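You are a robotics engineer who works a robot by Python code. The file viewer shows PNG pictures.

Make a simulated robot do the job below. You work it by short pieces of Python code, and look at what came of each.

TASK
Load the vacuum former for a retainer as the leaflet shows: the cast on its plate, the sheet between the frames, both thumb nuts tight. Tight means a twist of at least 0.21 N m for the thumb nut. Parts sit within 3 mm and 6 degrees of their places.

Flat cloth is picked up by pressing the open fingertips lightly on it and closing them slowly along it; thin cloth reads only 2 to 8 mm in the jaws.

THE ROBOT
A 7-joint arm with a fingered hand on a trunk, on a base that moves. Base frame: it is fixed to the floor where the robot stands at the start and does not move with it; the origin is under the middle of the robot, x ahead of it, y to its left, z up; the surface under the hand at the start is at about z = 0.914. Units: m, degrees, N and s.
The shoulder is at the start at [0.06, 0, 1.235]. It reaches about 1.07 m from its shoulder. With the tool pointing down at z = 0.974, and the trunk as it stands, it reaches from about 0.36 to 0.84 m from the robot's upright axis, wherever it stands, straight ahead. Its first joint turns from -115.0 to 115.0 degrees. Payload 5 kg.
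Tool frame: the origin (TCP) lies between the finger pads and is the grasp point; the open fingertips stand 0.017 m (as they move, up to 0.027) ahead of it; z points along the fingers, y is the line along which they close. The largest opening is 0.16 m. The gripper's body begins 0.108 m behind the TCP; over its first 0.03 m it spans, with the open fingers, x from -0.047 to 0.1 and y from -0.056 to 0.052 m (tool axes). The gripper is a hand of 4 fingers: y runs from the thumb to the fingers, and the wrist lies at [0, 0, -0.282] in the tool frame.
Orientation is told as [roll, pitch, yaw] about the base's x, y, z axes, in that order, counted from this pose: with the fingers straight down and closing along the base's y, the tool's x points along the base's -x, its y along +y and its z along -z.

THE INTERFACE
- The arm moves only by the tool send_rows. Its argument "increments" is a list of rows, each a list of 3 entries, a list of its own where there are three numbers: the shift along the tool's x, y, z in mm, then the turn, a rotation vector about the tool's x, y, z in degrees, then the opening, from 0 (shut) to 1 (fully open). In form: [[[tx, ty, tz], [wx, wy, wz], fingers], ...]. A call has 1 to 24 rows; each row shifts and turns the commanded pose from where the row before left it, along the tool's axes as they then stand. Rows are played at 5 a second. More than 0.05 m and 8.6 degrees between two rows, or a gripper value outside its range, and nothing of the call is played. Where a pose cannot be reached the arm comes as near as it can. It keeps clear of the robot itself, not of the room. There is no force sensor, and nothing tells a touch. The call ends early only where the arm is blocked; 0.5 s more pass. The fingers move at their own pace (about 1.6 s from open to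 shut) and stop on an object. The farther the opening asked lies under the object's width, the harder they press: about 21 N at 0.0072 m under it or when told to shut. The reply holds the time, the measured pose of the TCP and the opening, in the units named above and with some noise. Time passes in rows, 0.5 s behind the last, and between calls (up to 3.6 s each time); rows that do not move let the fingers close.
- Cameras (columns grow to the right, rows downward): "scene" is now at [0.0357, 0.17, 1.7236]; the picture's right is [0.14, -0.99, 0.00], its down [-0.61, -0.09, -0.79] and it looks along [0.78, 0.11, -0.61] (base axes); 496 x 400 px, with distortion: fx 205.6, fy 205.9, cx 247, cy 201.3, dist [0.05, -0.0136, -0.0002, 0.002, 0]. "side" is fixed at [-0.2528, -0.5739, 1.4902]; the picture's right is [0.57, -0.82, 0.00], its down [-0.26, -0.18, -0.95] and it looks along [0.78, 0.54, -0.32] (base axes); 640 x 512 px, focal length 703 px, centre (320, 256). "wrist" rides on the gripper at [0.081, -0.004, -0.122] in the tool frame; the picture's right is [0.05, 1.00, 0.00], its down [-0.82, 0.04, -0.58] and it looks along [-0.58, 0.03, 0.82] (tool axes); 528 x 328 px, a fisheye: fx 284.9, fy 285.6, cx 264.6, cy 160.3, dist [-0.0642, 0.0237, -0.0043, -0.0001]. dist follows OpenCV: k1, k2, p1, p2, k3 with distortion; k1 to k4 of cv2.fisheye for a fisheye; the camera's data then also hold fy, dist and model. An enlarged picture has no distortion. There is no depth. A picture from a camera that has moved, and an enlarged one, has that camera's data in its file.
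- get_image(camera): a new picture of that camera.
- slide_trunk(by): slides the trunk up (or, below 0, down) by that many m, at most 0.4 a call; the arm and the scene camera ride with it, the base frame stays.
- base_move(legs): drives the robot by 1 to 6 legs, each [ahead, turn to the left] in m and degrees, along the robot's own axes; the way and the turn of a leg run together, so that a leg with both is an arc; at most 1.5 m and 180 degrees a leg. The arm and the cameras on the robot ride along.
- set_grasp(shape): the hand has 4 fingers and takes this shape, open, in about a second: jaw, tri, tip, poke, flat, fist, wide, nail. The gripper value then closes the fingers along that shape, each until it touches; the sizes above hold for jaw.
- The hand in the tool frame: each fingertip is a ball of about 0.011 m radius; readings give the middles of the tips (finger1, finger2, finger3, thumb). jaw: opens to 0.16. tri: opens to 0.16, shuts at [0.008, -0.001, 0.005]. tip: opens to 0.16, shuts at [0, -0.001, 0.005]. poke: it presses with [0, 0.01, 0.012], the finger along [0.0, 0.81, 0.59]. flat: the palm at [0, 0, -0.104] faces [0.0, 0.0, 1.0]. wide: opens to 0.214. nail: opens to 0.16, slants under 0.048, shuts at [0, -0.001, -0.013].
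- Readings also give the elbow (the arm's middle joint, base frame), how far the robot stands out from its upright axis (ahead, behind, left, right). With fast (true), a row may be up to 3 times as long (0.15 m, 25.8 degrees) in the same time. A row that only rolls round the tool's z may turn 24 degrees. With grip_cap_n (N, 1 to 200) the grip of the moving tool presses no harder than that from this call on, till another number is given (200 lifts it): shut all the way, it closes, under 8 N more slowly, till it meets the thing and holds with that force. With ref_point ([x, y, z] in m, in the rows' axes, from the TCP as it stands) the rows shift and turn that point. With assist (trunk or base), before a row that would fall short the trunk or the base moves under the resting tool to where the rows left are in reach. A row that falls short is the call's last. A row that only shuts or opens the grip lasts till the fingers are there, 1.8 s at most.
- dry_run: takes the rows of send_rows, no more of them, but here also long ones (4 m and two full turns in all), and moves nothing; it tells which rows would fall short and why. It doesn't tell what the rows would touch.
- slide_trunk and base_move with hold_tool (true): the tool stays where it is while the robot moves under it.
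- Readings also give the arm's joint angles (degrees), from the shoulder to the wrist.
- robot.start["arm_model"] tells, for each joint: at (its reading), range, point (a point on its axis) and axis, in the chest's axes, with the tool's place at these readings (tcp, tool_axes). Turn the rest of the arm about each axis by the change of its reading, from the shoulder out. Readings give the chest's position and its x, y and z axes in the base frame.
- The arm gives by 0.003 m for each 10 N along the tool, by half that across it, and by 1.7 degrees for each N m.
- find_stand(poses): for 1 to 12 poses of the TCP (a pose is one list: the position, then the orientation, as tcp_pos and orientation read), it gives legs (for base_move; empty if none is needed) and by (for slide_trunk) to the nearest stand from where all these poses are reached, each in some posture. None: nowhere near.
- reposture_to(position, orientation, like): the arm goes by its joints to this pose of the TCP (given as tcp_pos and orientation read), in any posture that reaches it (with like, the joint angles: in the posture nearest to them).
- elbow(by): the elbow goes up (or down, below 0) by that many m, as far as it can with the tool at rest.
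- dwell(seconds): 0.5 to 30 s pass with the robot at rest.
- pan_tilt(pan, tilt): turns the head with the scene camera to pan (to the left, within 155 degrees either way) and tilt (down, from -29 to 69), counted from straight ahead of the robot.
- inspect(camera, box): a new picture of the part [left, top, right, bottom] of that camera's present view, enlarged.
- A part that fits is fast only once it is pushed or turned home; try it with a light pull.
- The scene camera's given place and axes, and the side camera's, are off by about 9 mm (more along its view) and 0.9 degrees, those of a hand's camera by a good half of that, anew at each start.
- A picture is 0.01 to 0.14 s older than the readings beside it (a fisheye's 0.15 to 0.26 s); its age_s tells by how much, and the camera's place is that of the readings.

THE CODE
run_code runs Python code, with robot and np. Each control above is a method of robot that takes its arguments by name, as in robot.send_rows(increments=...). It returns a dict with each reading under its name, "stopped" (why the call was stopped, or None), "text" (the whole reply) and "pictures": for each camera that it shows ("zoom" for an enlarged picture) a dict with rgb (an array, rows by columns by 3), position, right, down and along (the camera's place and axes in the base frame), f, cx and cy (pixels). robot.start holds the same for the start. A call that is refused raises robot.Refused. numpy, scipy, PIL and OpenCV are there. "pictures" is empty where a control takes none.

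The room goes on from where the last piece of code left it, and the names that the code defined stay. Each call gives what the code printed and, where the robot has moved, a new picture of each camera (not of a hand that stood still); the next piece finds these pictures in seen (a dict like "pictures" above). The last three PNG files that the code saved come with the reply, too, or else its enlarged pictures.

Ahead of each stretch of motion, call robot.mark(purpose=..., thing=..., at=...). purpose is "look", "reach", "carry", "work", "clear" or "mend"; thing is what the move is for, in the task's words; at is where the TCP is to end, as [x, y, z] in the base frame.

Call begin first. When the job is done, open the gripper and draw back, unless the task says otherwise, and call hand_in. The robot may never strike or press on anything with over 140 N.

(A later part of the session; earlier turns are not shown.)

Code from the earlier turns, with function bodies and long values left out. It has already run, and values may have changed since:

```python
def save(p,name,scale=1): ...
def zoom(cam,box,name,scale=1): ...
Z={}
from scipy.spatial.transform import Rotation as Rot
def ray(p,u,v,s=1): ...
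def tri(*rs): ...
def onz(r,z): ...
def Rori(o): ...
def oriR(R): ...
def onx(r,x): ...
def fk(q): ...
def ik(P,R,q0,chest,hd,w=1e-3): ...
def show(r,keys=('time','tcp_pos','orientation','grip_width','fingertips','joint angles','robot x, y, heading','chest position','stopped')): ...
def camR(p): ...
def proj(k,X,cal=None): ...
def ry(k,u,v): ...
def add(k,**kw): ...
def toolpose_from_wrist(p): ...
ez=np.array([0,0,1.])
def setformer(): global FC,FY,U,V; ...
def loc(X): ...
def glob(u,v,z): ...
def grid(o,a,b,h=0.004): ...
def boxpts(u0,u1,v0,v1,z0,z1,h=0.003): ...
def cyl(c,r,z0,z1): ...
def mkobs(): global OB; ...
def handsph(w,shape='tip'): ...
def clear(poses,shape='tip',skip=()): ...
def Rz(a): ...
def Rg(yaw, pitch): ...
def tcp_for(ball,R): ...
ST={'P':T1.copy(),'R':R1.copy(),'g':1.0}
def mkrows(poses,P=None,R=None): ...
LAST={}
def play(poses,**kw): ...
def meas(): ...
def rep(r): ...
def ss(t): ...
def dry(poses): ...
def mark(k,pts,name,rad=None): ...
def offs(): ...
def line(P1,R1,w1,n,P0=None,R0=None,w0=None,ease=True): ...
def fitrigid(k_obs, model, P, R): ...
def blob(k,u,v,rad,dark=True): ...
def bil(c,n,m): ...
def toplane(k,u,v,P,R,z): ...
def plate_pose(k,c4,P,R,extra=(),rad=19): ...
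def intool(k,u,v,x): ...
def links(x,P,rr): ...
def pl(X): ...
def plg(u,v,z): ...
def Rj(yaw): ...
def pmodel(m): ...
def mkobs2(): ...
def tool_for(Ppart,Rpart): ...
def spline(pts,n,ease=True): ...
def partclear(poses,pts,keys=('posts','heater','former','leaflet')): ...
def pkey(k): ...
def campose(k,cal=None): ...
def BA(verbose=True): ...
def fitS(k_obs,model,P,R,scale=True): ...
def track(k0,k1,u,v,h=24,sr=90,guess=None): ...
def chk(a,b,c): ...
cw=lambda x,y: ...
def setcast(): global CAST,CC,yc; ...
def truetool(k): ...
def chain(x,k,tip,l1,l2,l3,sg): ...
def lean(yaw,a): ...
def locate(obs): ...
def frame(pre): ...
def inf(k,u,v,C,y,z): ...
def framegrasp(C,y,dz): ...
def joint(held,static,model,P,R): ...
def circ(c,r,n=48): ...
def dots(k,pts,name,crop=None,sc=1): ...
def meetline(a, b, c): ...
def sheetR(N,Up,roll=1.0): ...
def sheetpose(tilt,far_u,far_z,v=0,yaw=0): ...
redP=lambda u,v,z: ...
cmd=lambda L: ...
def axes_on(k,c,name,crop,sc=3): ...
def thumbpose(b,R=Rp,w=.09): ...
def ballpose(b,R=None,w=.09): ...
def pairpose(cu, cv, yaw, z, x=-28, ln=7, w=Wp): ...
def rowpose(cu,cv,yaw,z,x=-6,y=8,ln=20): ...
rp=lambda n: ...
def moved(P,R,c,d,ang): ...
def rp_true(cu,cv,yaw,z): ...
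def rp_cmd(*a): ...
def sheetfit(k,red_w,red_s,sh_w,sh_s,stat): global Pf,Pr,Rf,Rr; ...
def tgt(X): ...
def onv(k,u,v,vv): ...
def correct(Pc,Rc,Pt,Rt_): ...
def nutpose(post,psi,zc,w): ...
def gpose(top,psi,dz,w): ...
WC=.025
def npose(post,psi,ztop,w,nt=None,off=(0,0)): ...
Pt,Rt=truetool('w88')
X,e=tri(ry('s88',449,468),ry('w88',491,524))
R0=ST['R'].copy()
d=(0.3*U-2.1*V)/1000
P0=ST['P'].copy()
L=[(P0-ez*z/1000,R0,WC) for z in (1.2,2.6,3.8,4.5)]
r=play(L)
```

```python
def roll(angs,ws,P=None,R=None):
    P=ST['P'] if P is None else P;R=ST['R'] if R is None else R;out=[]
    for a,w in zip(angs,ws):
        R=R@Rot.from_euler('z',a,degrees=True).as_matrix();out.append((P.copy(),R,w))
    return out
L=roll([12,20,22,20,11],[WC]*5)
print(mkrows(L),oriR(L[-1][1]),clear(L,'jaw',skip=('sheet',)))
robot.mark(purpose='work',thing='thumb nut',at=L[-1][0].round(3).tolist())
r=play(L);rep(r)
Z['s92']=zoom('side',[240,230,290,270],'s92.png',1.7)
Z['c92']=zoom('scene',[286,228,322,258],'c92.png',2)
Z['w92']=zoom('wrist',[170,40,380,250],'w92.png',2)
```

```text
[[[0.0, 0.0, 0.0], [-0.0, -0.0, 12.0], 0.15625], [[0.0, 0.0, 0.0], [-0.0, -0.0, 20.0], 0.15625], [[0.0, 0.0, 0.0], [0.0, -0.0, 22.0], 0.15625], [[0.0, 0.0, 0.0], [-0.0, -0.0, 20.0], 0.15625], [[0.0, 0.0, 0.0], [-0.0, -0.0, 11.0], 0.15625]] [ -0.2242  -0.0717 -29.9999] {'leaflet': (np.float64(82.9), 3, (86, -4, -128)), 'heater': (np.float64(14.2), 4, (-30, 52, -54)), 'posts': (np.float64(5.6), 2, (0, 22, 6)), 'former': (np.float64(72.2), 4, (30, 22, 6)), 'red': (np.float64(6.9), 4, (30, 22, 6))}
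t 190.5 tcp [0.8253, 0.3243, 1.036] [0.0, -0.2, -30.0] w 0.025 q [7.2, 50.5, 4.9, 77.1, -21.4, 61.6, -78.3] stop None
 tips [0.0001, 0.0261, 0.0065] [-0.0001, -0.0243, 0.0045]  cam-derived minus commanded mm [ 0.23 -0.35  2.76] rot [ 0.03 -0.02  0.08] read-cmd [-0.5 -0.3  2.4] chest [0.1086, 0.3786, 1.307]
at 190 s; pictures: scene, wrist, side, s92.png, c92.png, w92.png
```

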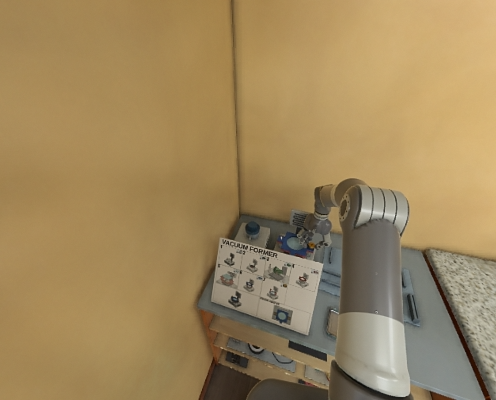

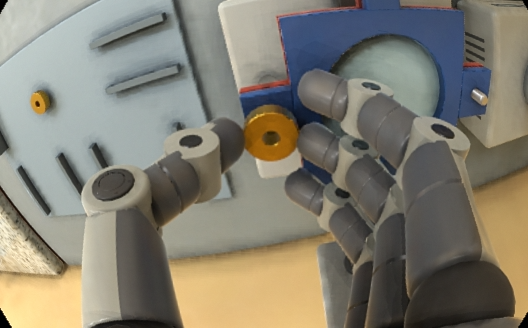

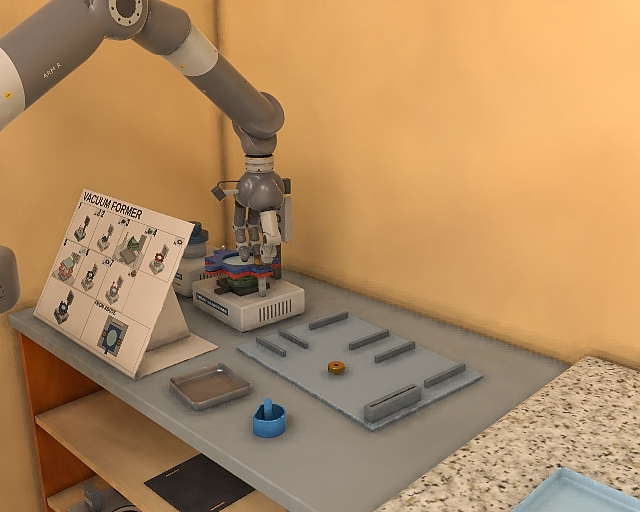

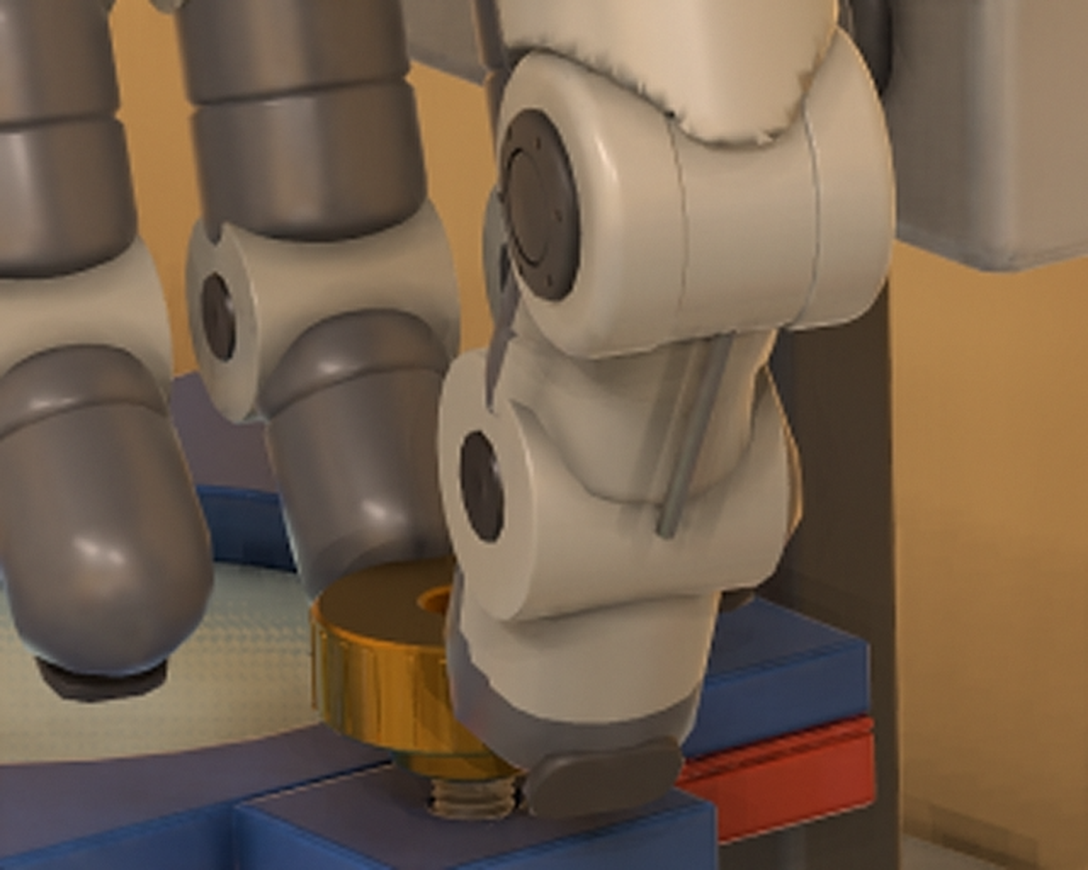

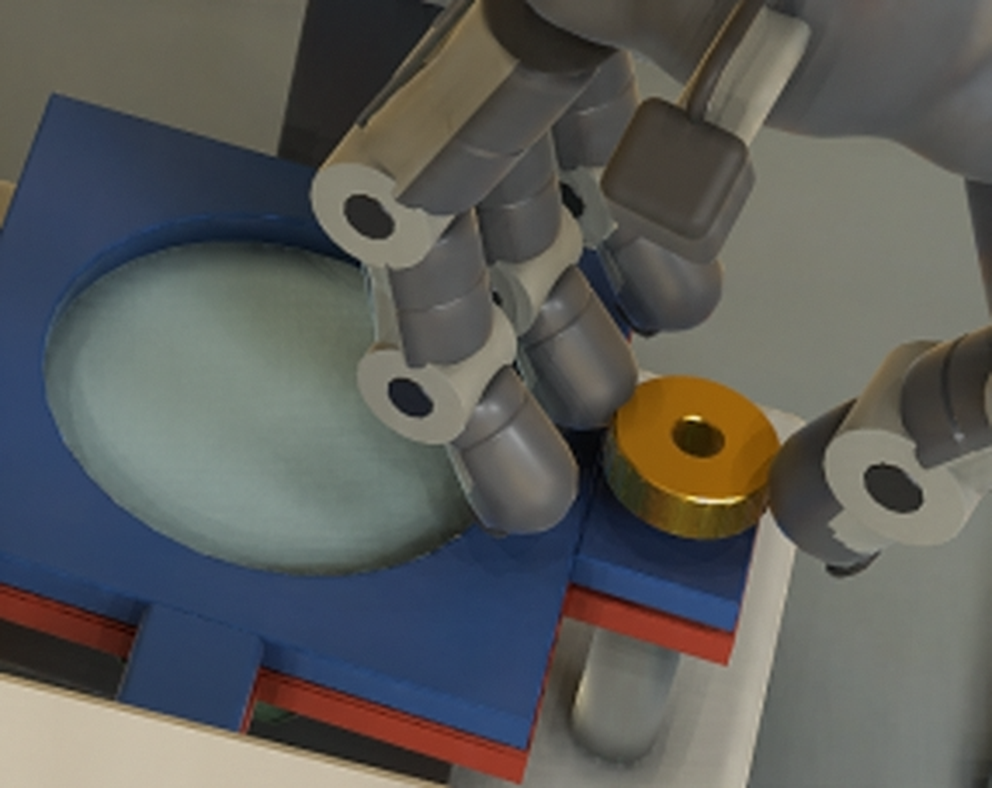

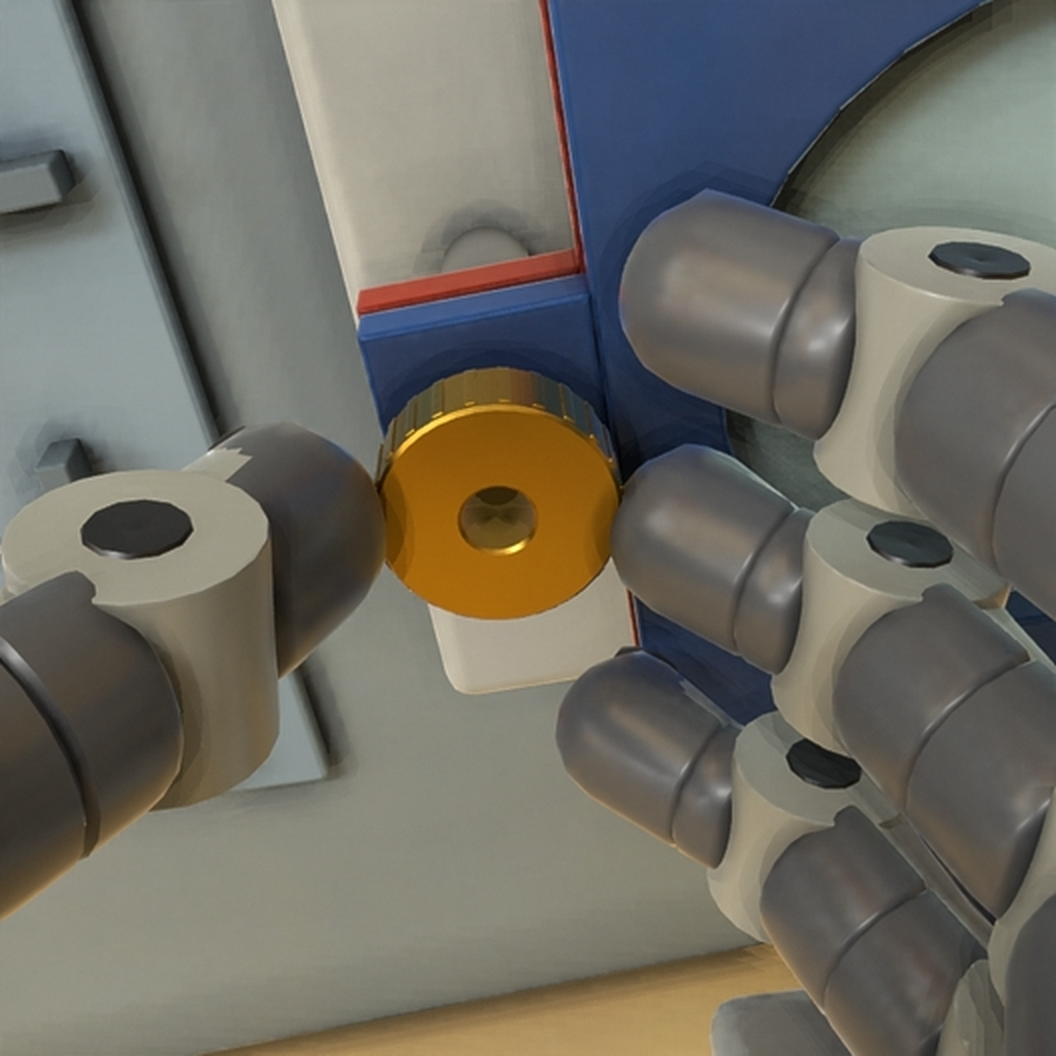

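```python
for z in (65.3,69,70,71,81.5,85,86,87): print(z,proj('s92',glob(0,-73.9,z)))
for psi in [80,75,70,65,55,-25,-30,-35,-38]:
    print(psi,{k:v[0] for k,v in clear([npose('postR',psi,82,0.025),npose('postR',psi,82,0.038)],'jaw',skip=('sheet','former','posts')).items()})
L=roll([0,-14,-24,-24,-24,-12,0,14,24,24,24,12],[.038]*6+[WC]*6)
print(robot.dry_run(increments=mkrows(L))['text'])
Z['s93']=zoom('side',[252,254,270,269],'s93.png',1.7)
print(LAST['r']['text'])
```

```text
65.3 [473.6877 802.6646]
69 [472.5766 766.4783]
70 [472.276  756.6885]
71 [471.9753 746.8945]
81.5 [468.8099 643.8073]
85 [467.7517 609.3429]
86 [467.449  599.4865]
87 [467.1463 589.6259]
80 {'leaflet': np.float64(106.9), 'heater': np.float64(3.9), 'red': np.float64(5.1)}
75 {'leaflet': np.float64(104.5), 'heater': np.float64(6.8), 'red': np.float64(5.0)}
70 {'leaflet': np.float64(102.6), 'heater': np.float64(10.6), 'red': np.float64(5.0)}
65 {'leaflet': np.float64(101.1), 'heater': np.float64(15.0), 'red': np.float64(5.0)}
55 {'leaflet': np.float64(99.5), 'heater': np.float64(15.0), 'red': np.float64(5.0)}
-25 {'leaflet': np.float64(83.7), 'heater': np.float64(18.0), 'red': np.float64(5.0)}
-30 {'leaflet': np.float64(85.5), 'heater': np.float64(13.9), 'red': np.float64(5.0)}
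-35 {'leaflet': np.float64(88.0), 'heater': np.float64(10.2), 'red': np.float64(5.0)}
-38 {'leaflet': np.float64(89.8), 'heater': np.float64(8.1), 'red': np.float64(5.0)}
every row is in reach
fingertips at the last pose, as now bent (base frame): [[0.812, 0.361, 1.029], [0.839, 0.348, 1.028], [0.863, 0.33, 1.029], [0.814, 0.305, 1.031]]
time: 190.5
tcp_pos: [0.8253, 0.3243, 1.036]
orientation: [0.0, -0.2, -30.0]
grip_width: 0.025
shape: jaw
fingertips: [[0.03, 0.0239, 0.006], [0.0001, 0.0261, 0.0065], [-0.031, 0.0223, 0.006], [-0.0001, -0.0243, 0.0045]]
joint angles: [7.2, 50.5, 4.9, 77.1, -21.4, 61.6, -78.3]
elbow: [0.4868, 0.3377, 1.5214]
joints allow a turn about the tool's z of: [320.0, -110.0]
trunk travel left (down, up): [-0.917, 0.073]
robot x, y, heading: [0.112, 0.3765, -0.5]
stands out: [0.791, 0.302, 0.345, 0.345]
chest position: [0.1086, 0.3786, 1.307]
chest axes: [[1.0, -0.008, -0.0001], [0.008, 1.0, -0.0002], [0.0001, 0.0002, 1.0]]
head pan, tilt: [8.0, 37.7]
at 190 s; pictures: scene, wrist, side, s93.png
```

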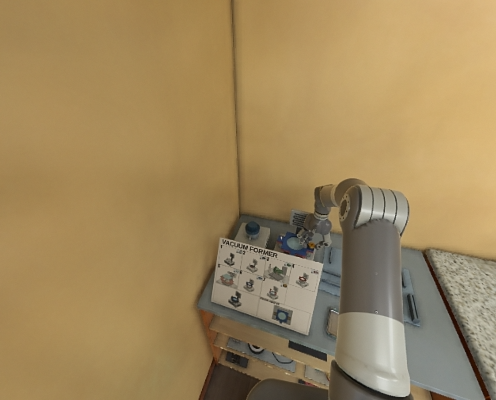

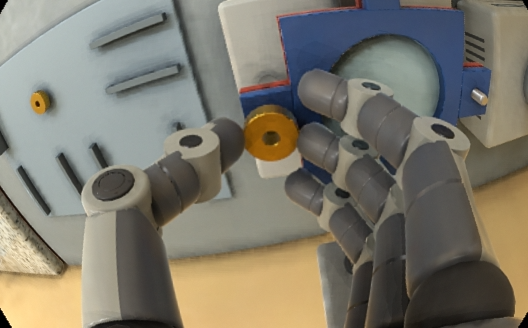

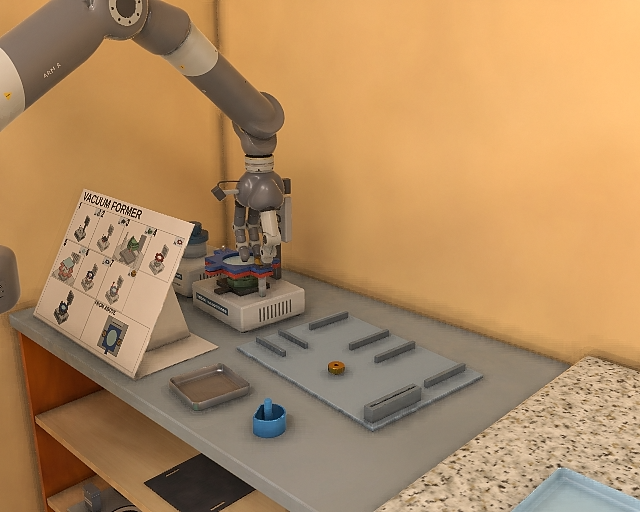

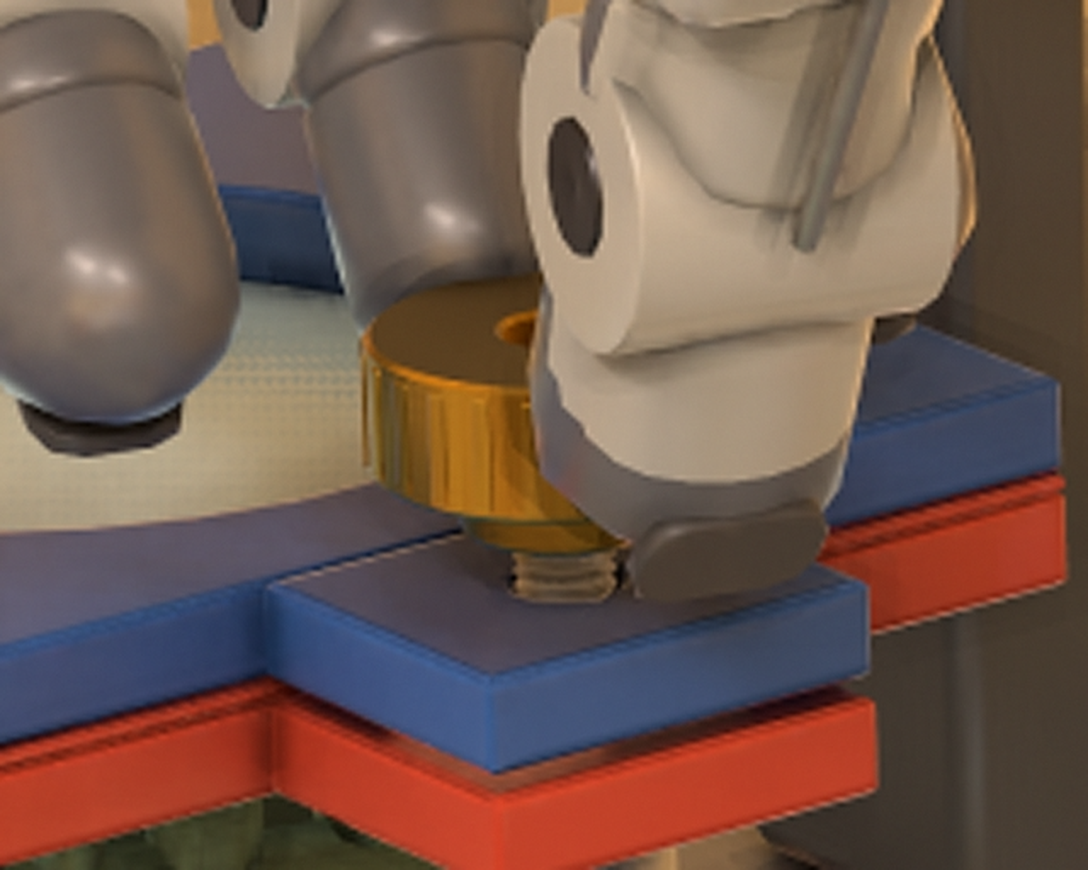

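```python
WO=0.038
def cycle(P,R,dz=0.0,shift=np.zeros(3),A=(14,23,23,23,13),wc=WC):
    P=P-ez*dz/1000+shift
    L=[(P,R,WO)]+roll([-a for a in A],[WO]*len(A),P,R)
    L+=[(P,L[-1][1],wc)];L+=roll(A,[wc]*len(A),P,L[-1][1]);return L
L=cycle(ST['P'],ST['R'],1.4);L+=cycle(L[-1][0],L[-1][1],0.3)
print([round(oriR(l[1])[2]) for l in L])
robot.mark(purpose='work',thing='thumb nut',at=L[-1][0].round(3).tolist())
r=play(L,grip_cap_n=9);rep(r)
Z['s94']=zoom('side',[252,254,270,269],'s94.png',1.7)
Z['w94']=zoom('wrist',[170,40,380,250],'w94.png',2)
```

```text
[-30, -16, 7, 30, 53, 66, 66, 52, 29, 6, -17, -30, -30, -16, 7, 30, 53, 66, 66, 52, 29, 6, -17, -30]
t 198.4 tcp [0.8262, 0.3261, 1.0335] [0.0, -0.2, -30.3] w 0.0238 q [7.3, 50.5, 5.1, 77.2, -21.5, 61.2, -77.5] stop None
 tips [-0.0001, 0.0245, 0.0064] [0.0008, -0.0254, 0.0044]  cam-derived minus commanded mm [0.78 1.34 3.35] rot [ 0.09 -0.12 -0.35] read-cmd [0.4 1.5 1.6] chest [0.1085, 0.3785, 1.3073]
at 198 s; pictures: scene, wrist, side, s94.png, w94.png
```

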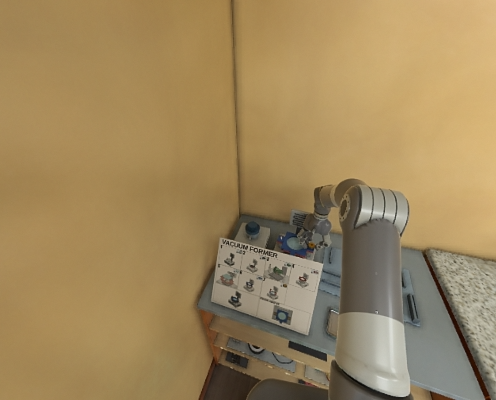

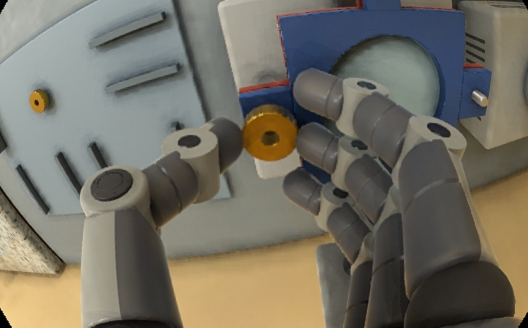

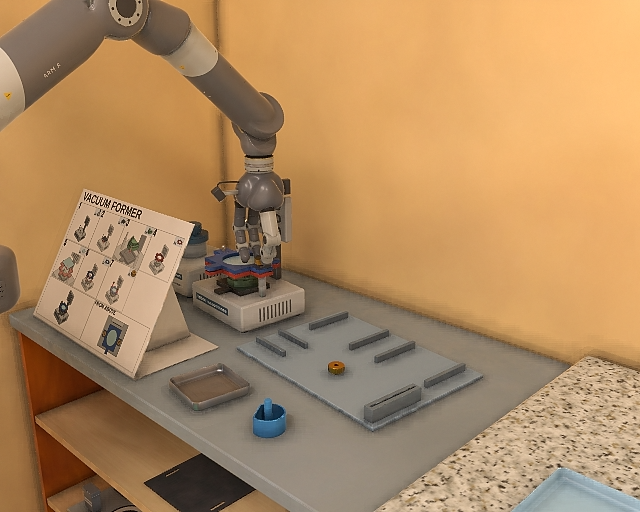

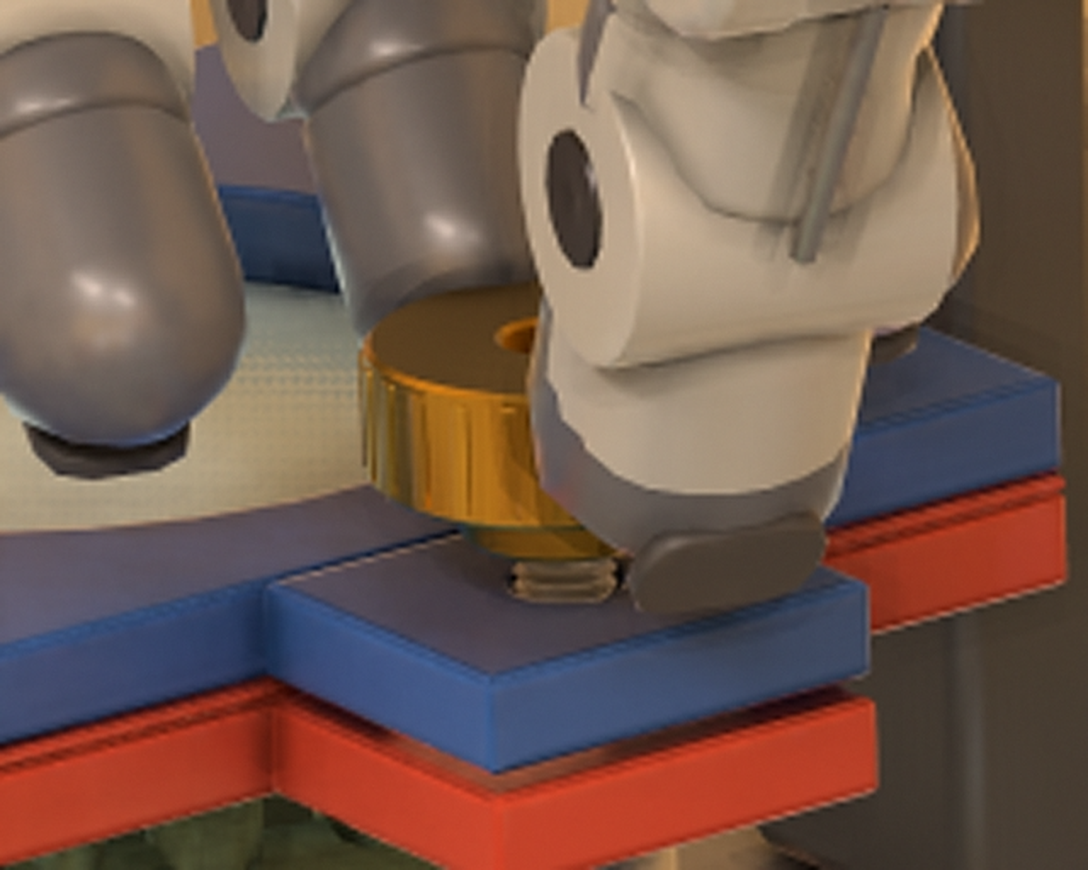

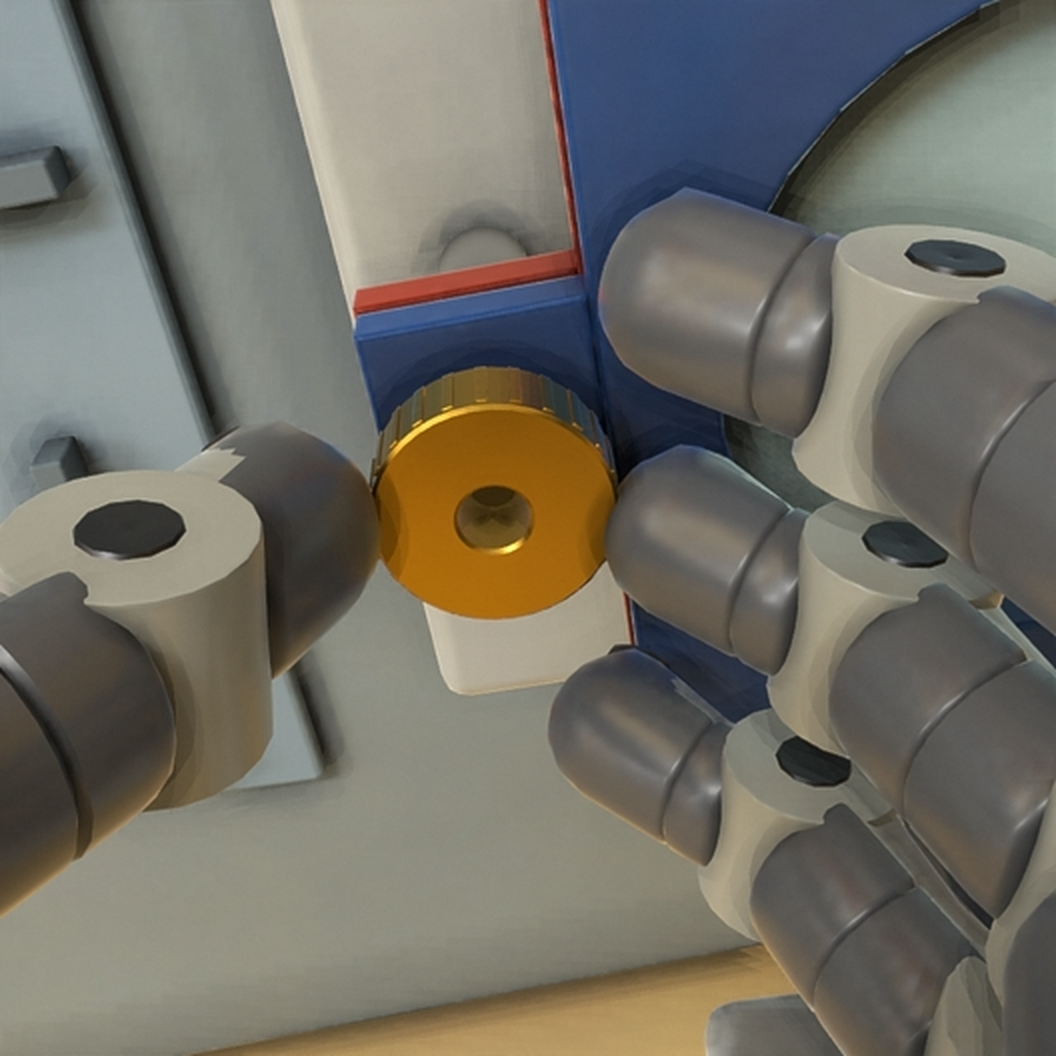

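```python
print(LAST['r']['fingertips'])
locate([('w94',glob(-18,-88.5,65.3),357,336),('w94',glob(-18,-58.75,65.3),586,293),('w94',glob(0,-73.9,85.05),494,519)])
Pt,Rt=truetool('w94');print('tool',loc(Pt),oriR(Rt),(Pt-ST['P'])*1000)
Pc=ST['P']+[0.0005,0.0012,0.0022]
for z in (6,17,19,21,23):
    X=[Pc+ST['R']@np.array([x,20,z])/1000 for x in (24,36)]
    print(z,loc(X[0])[2].round(1),proj('s94',X).round(0).tolist())
print(proj('s94',Pc+ST['R']@np.array([30,21,6])/1000))
```

```text
[[0.0306, 0.022, 0.006], [-0.0001, 0.0245, 0.0064], [-0.0306, 0.0203, 0.0059], [0.0008, -0.0254, 0.0044]]
locate [  0.1  -0.6  -2.   -2.5  -2.2 -18.3] [-2.4  2.1  0.1 -0.4  2.1 -1.6]
tool [ -0.5284 -75.5519  92.4205] [ -0.7841  -0.3068 -29.5684] [-0.582   1.669   4.8205]
6 83.7 [[196.0, 329.0], [49.0, 350.0]]
17 72.7 [[202.0, 464.0], [55.0, 485.0]]
19 70.7 [[203.0, 488.0], [56.0, 510.0]]
21 68.7 [[204.0, 512.0], [57.0, 534.0]]
23 66.7 [[205.0, 537.0], [58.0, 559.0]]
[118.6067 335.9886]
at 198 s; pictures: none, as the robot has not moved
```

```python
L=[];P,R=ST['P'],ST['R']
for i in range(6):
    L+=cycle(P,R,0.33);P,R=L[-1][0],L[-1][1]
robot.mark(purpose='work',thing='thumb nut',at=L[-1][0].round(3).tolist())
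r=play(L);rep(r);print(r['fingertips'])
Z['s95']=zoom('side',[252,254,270,269],'s95.png',1.7)
Z['w95']=zoom('wrist',[170,40,380,250],'w95.png',2)
```

```text
t 224.1 tcp [0.8246, 0.3271, 1.0305] [-0.1, 0.1, -30.1] w 0.0266 q [7.6, 51.0, 5.6, 77.1, -21.9, 61.1, -77.5] stop None
 tips [-0.0002, 0.0248, 0.0054] [0.0003, -0.0252, 0.0049]  cam-derived minus commanded mm [-0.1   1.59  1.6 ] rot [ 0.2   0.08 -0.11] read-cmd [-1.2  2.5  0.5] chest [0.1086, 0.3793, 1.3086]
[[0.0304, 0.0207, 0.0067], [-0.0002, 0.0248, 0.0054], [-0.0294, 0.0222, 0.0065], [0.0003, -0.0252, 0.0049]]
at 224 s; pictures: scene, wrist, side, s95.png, w95.png
```

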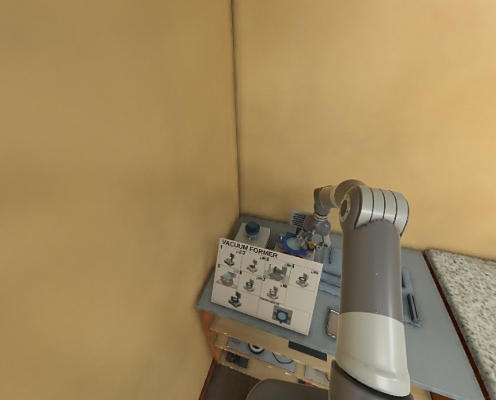

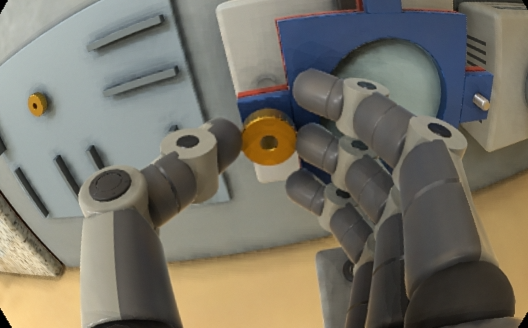

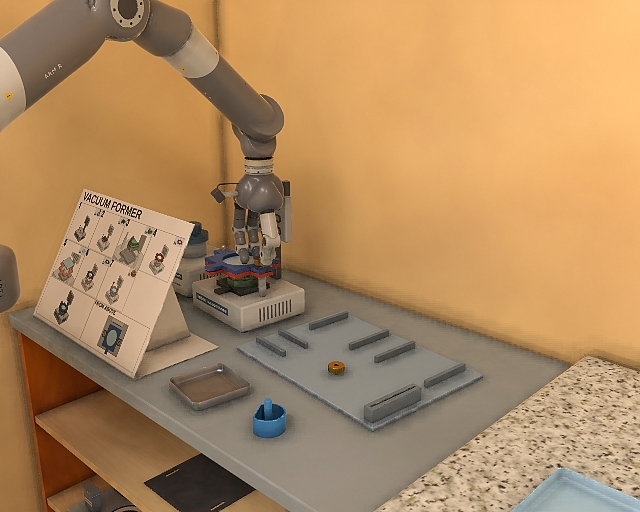

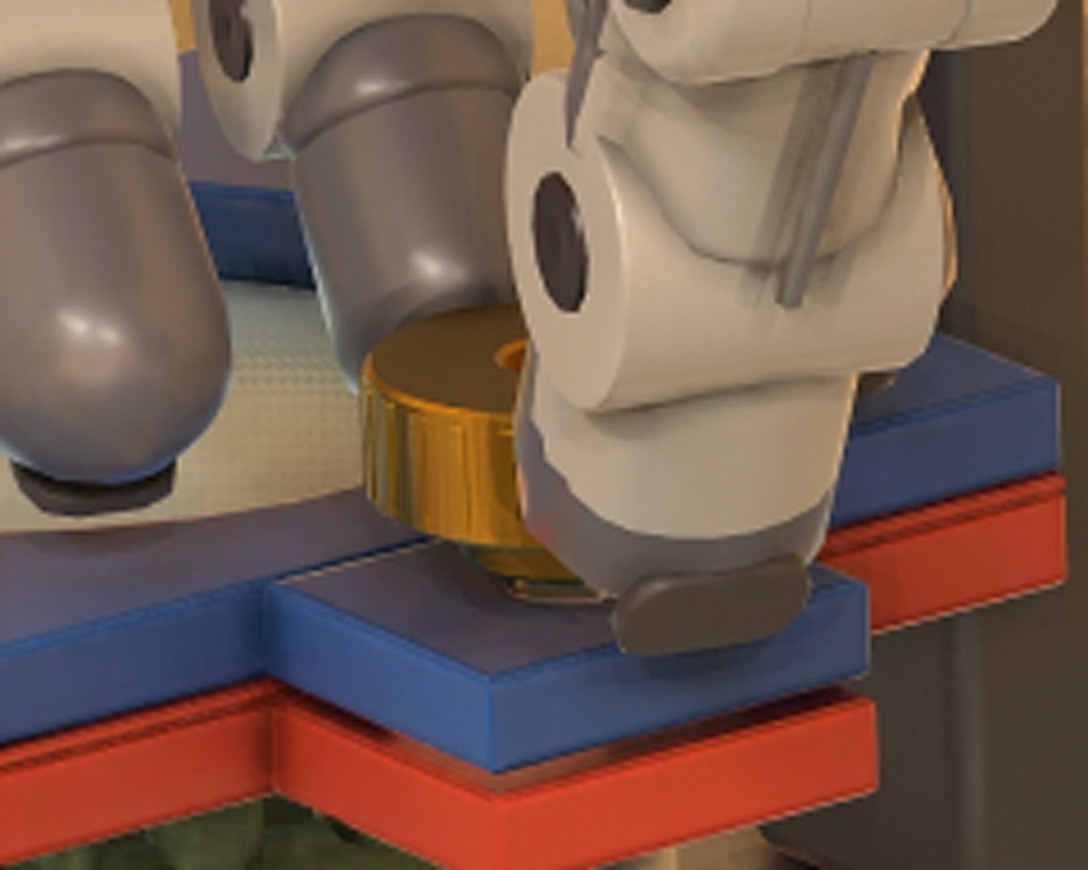

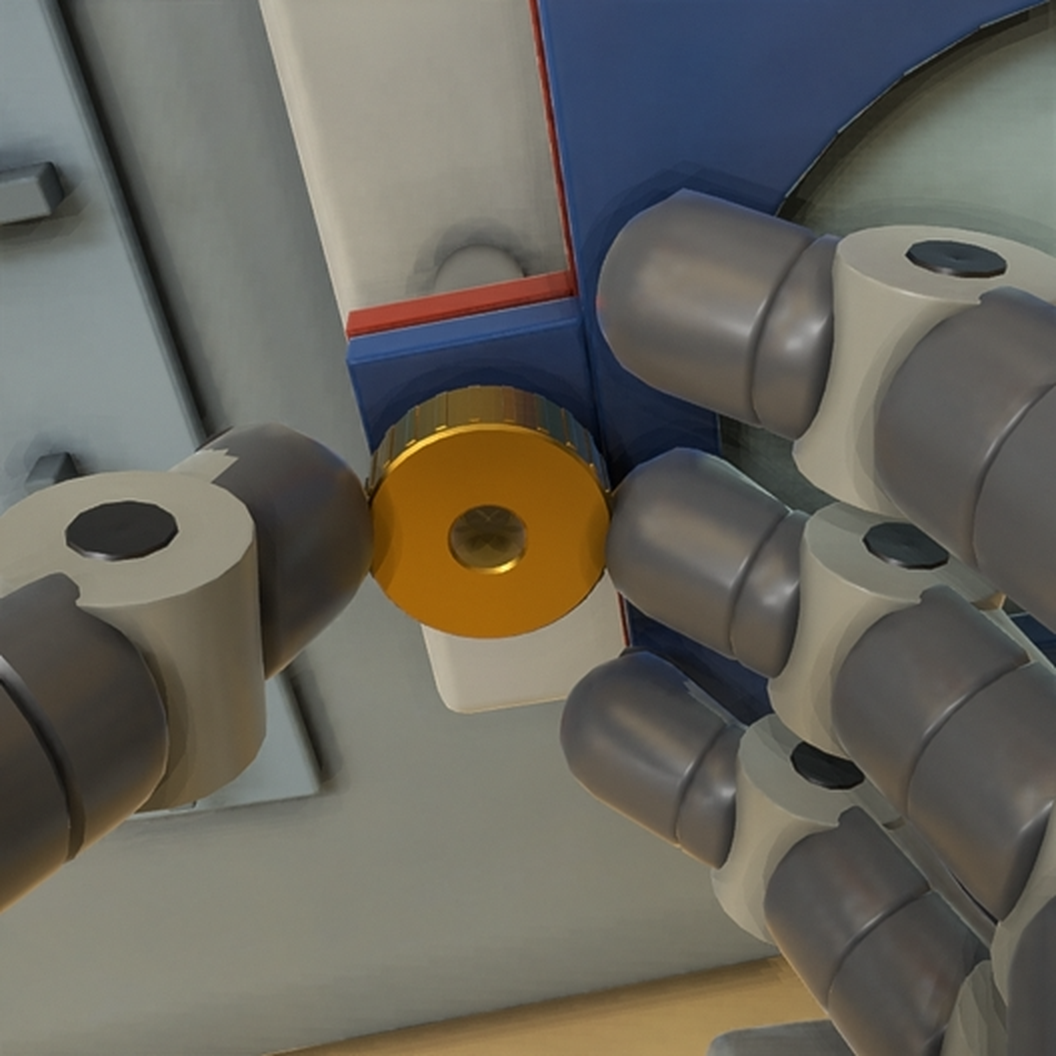

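```python
L=[];P,R=ST['P'],ST['R']
for i in range(5):
    L+=cycle(P,R,0.05,shift=np.array([0.0003,-0.0003,0])*(i==0));P,R=L[-1][0],L[-1][1]
robot.mark(purpose='work',thing='thumb nut',at=L[-1][0].round(3).tolist())
r=play(L);rep(r);print(r['fingertips'])
Z['s96']=zoom('side',[252,254,270,269],'s96.png',1.7)
Z['w96']=zoom('wrist',[170,40,380,250],'w96.png',2)
```

```text
t 245.9 tcp [0.8257, 0.3246, 1.0306] [0.1, 0.1, -29.9] w 0.0241 q [8.7, 51.1, 7.3, 76.9, -23.5, 61.5, -77.0] stop None
 tips [0.0003, 0.0253, 0.0064] [0.0001, -0.0245, 0.0036]  cam-derived minus commanded mm [0.58 1.37 1.78] rot [0.42 0.03 0.14] read-cmd [-0.4  0.3  0.9] chest [0.1087, 0.3792, 1.3078]
[[0.0304, 0.0207, 0.0067], [0.0003, 0.0253, 0.0064], [-0.0298, 0.0213, 0.0063], [0.0001, -0.0245, 0.0036]]
at 246 s; pictures: scene, wrist, side, s96.png, w96.png
```

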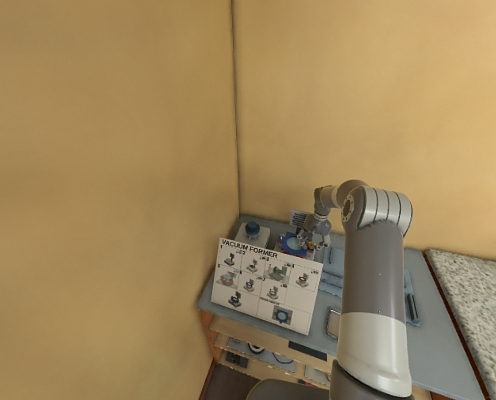

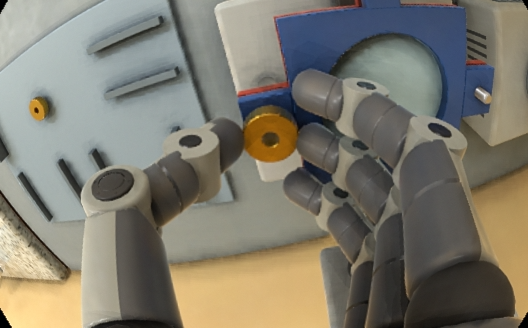

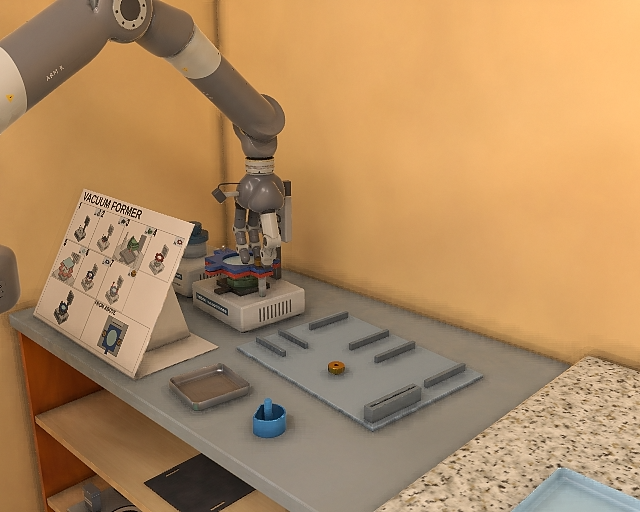

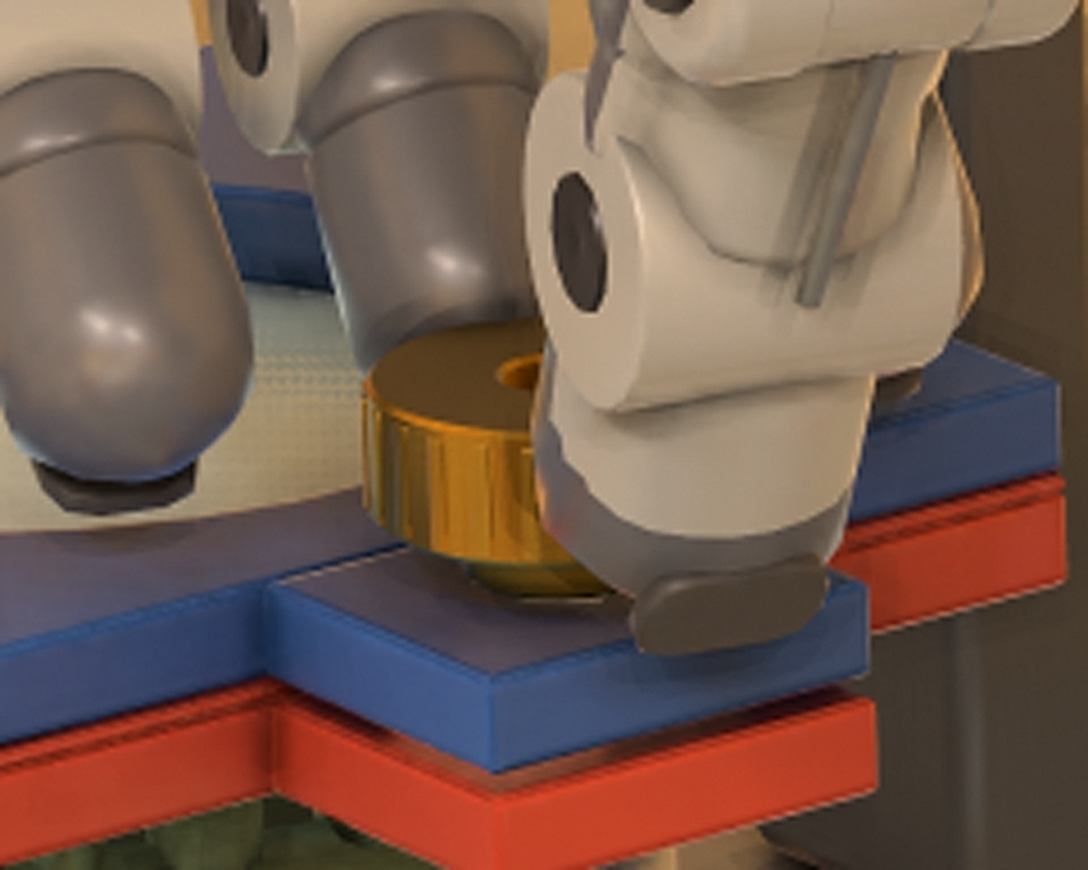

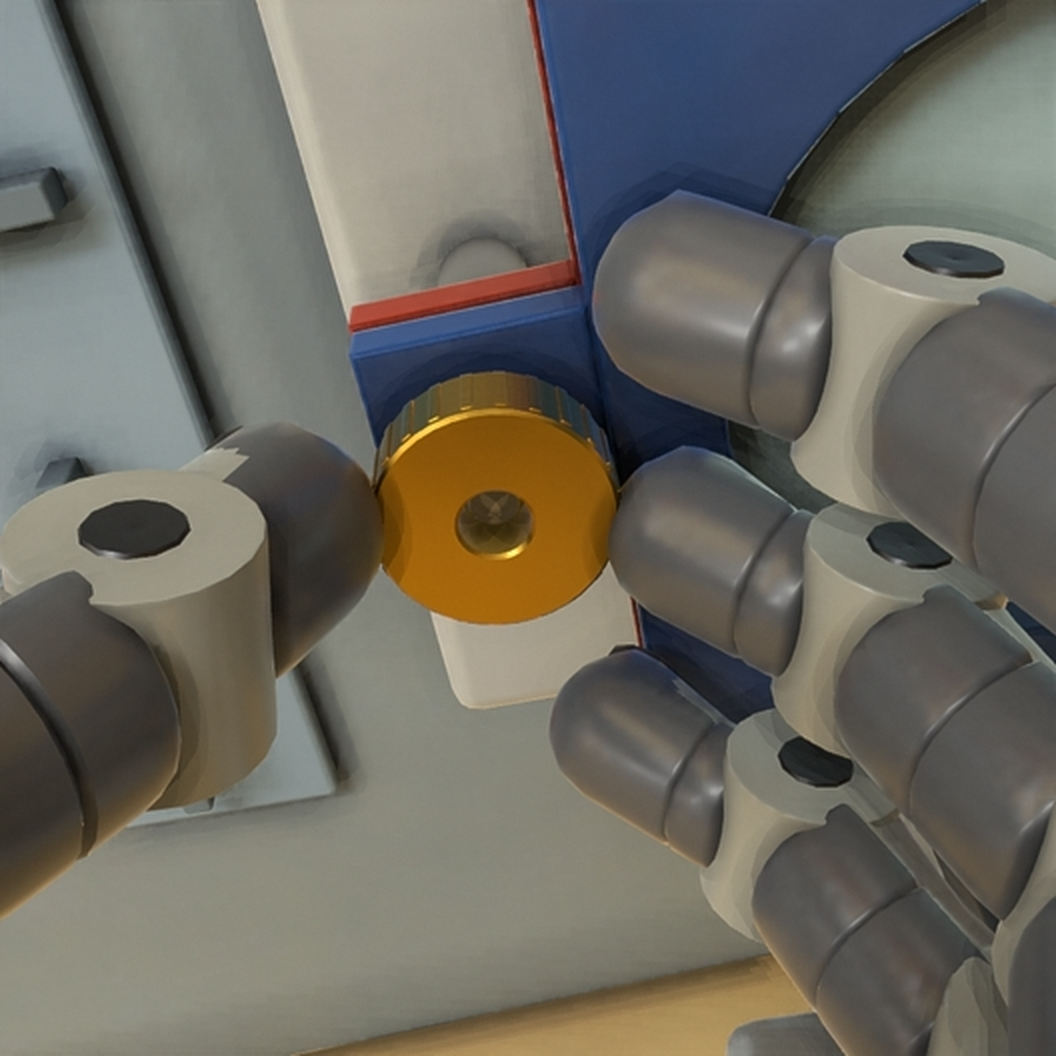

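```python
L=[];P,R=ST['P'],ST['R']
for i in range(3):
    L+=cycle(P,R,[0.4,0.2,0.1][i]);P,R=L[-1][0],L[-1][1]
robot.mark(purpose='work',thing='thumb nut',at=L[-1][0].round(3).tolist())
r=play(L);rep(r);print(r['fingertips'])
Z['s97']=zoom('side',[252,254,270,269],'s97.png',1.7)
Z['w97']=zoom('wrist',[170,40,380,250],'w97.png',2)
```

```text
t 259.2 tcp [0.8273, 0.325, 1.0313] [0.1, -0.2, -30.0] w 0.0251 q [8.6, 51.1, 7.2, 76.9, -23.6, 61.1, -76.6] stop None
 tips [0.0007, 0.0249, 0.0068] [0.0, -0.0233, 0.0044]  cam-derived minus commanded mm [0.89 0.75 2.01] rot [ 0.1  -0.15  0.03] read-cmd [1.2 0.7 2.3] chest [0.1087, 0.3793, 1.3084]
[[0.0305, 0.0222, 0.0058], [0.0007, 0.0249, 0.0068], [-0.0303, 0.0227, 0.0055], [0.0, -0.0233, 0.0044]]
at 259 s; pictures: scene, wrist, side, s97.png, w97.png
```

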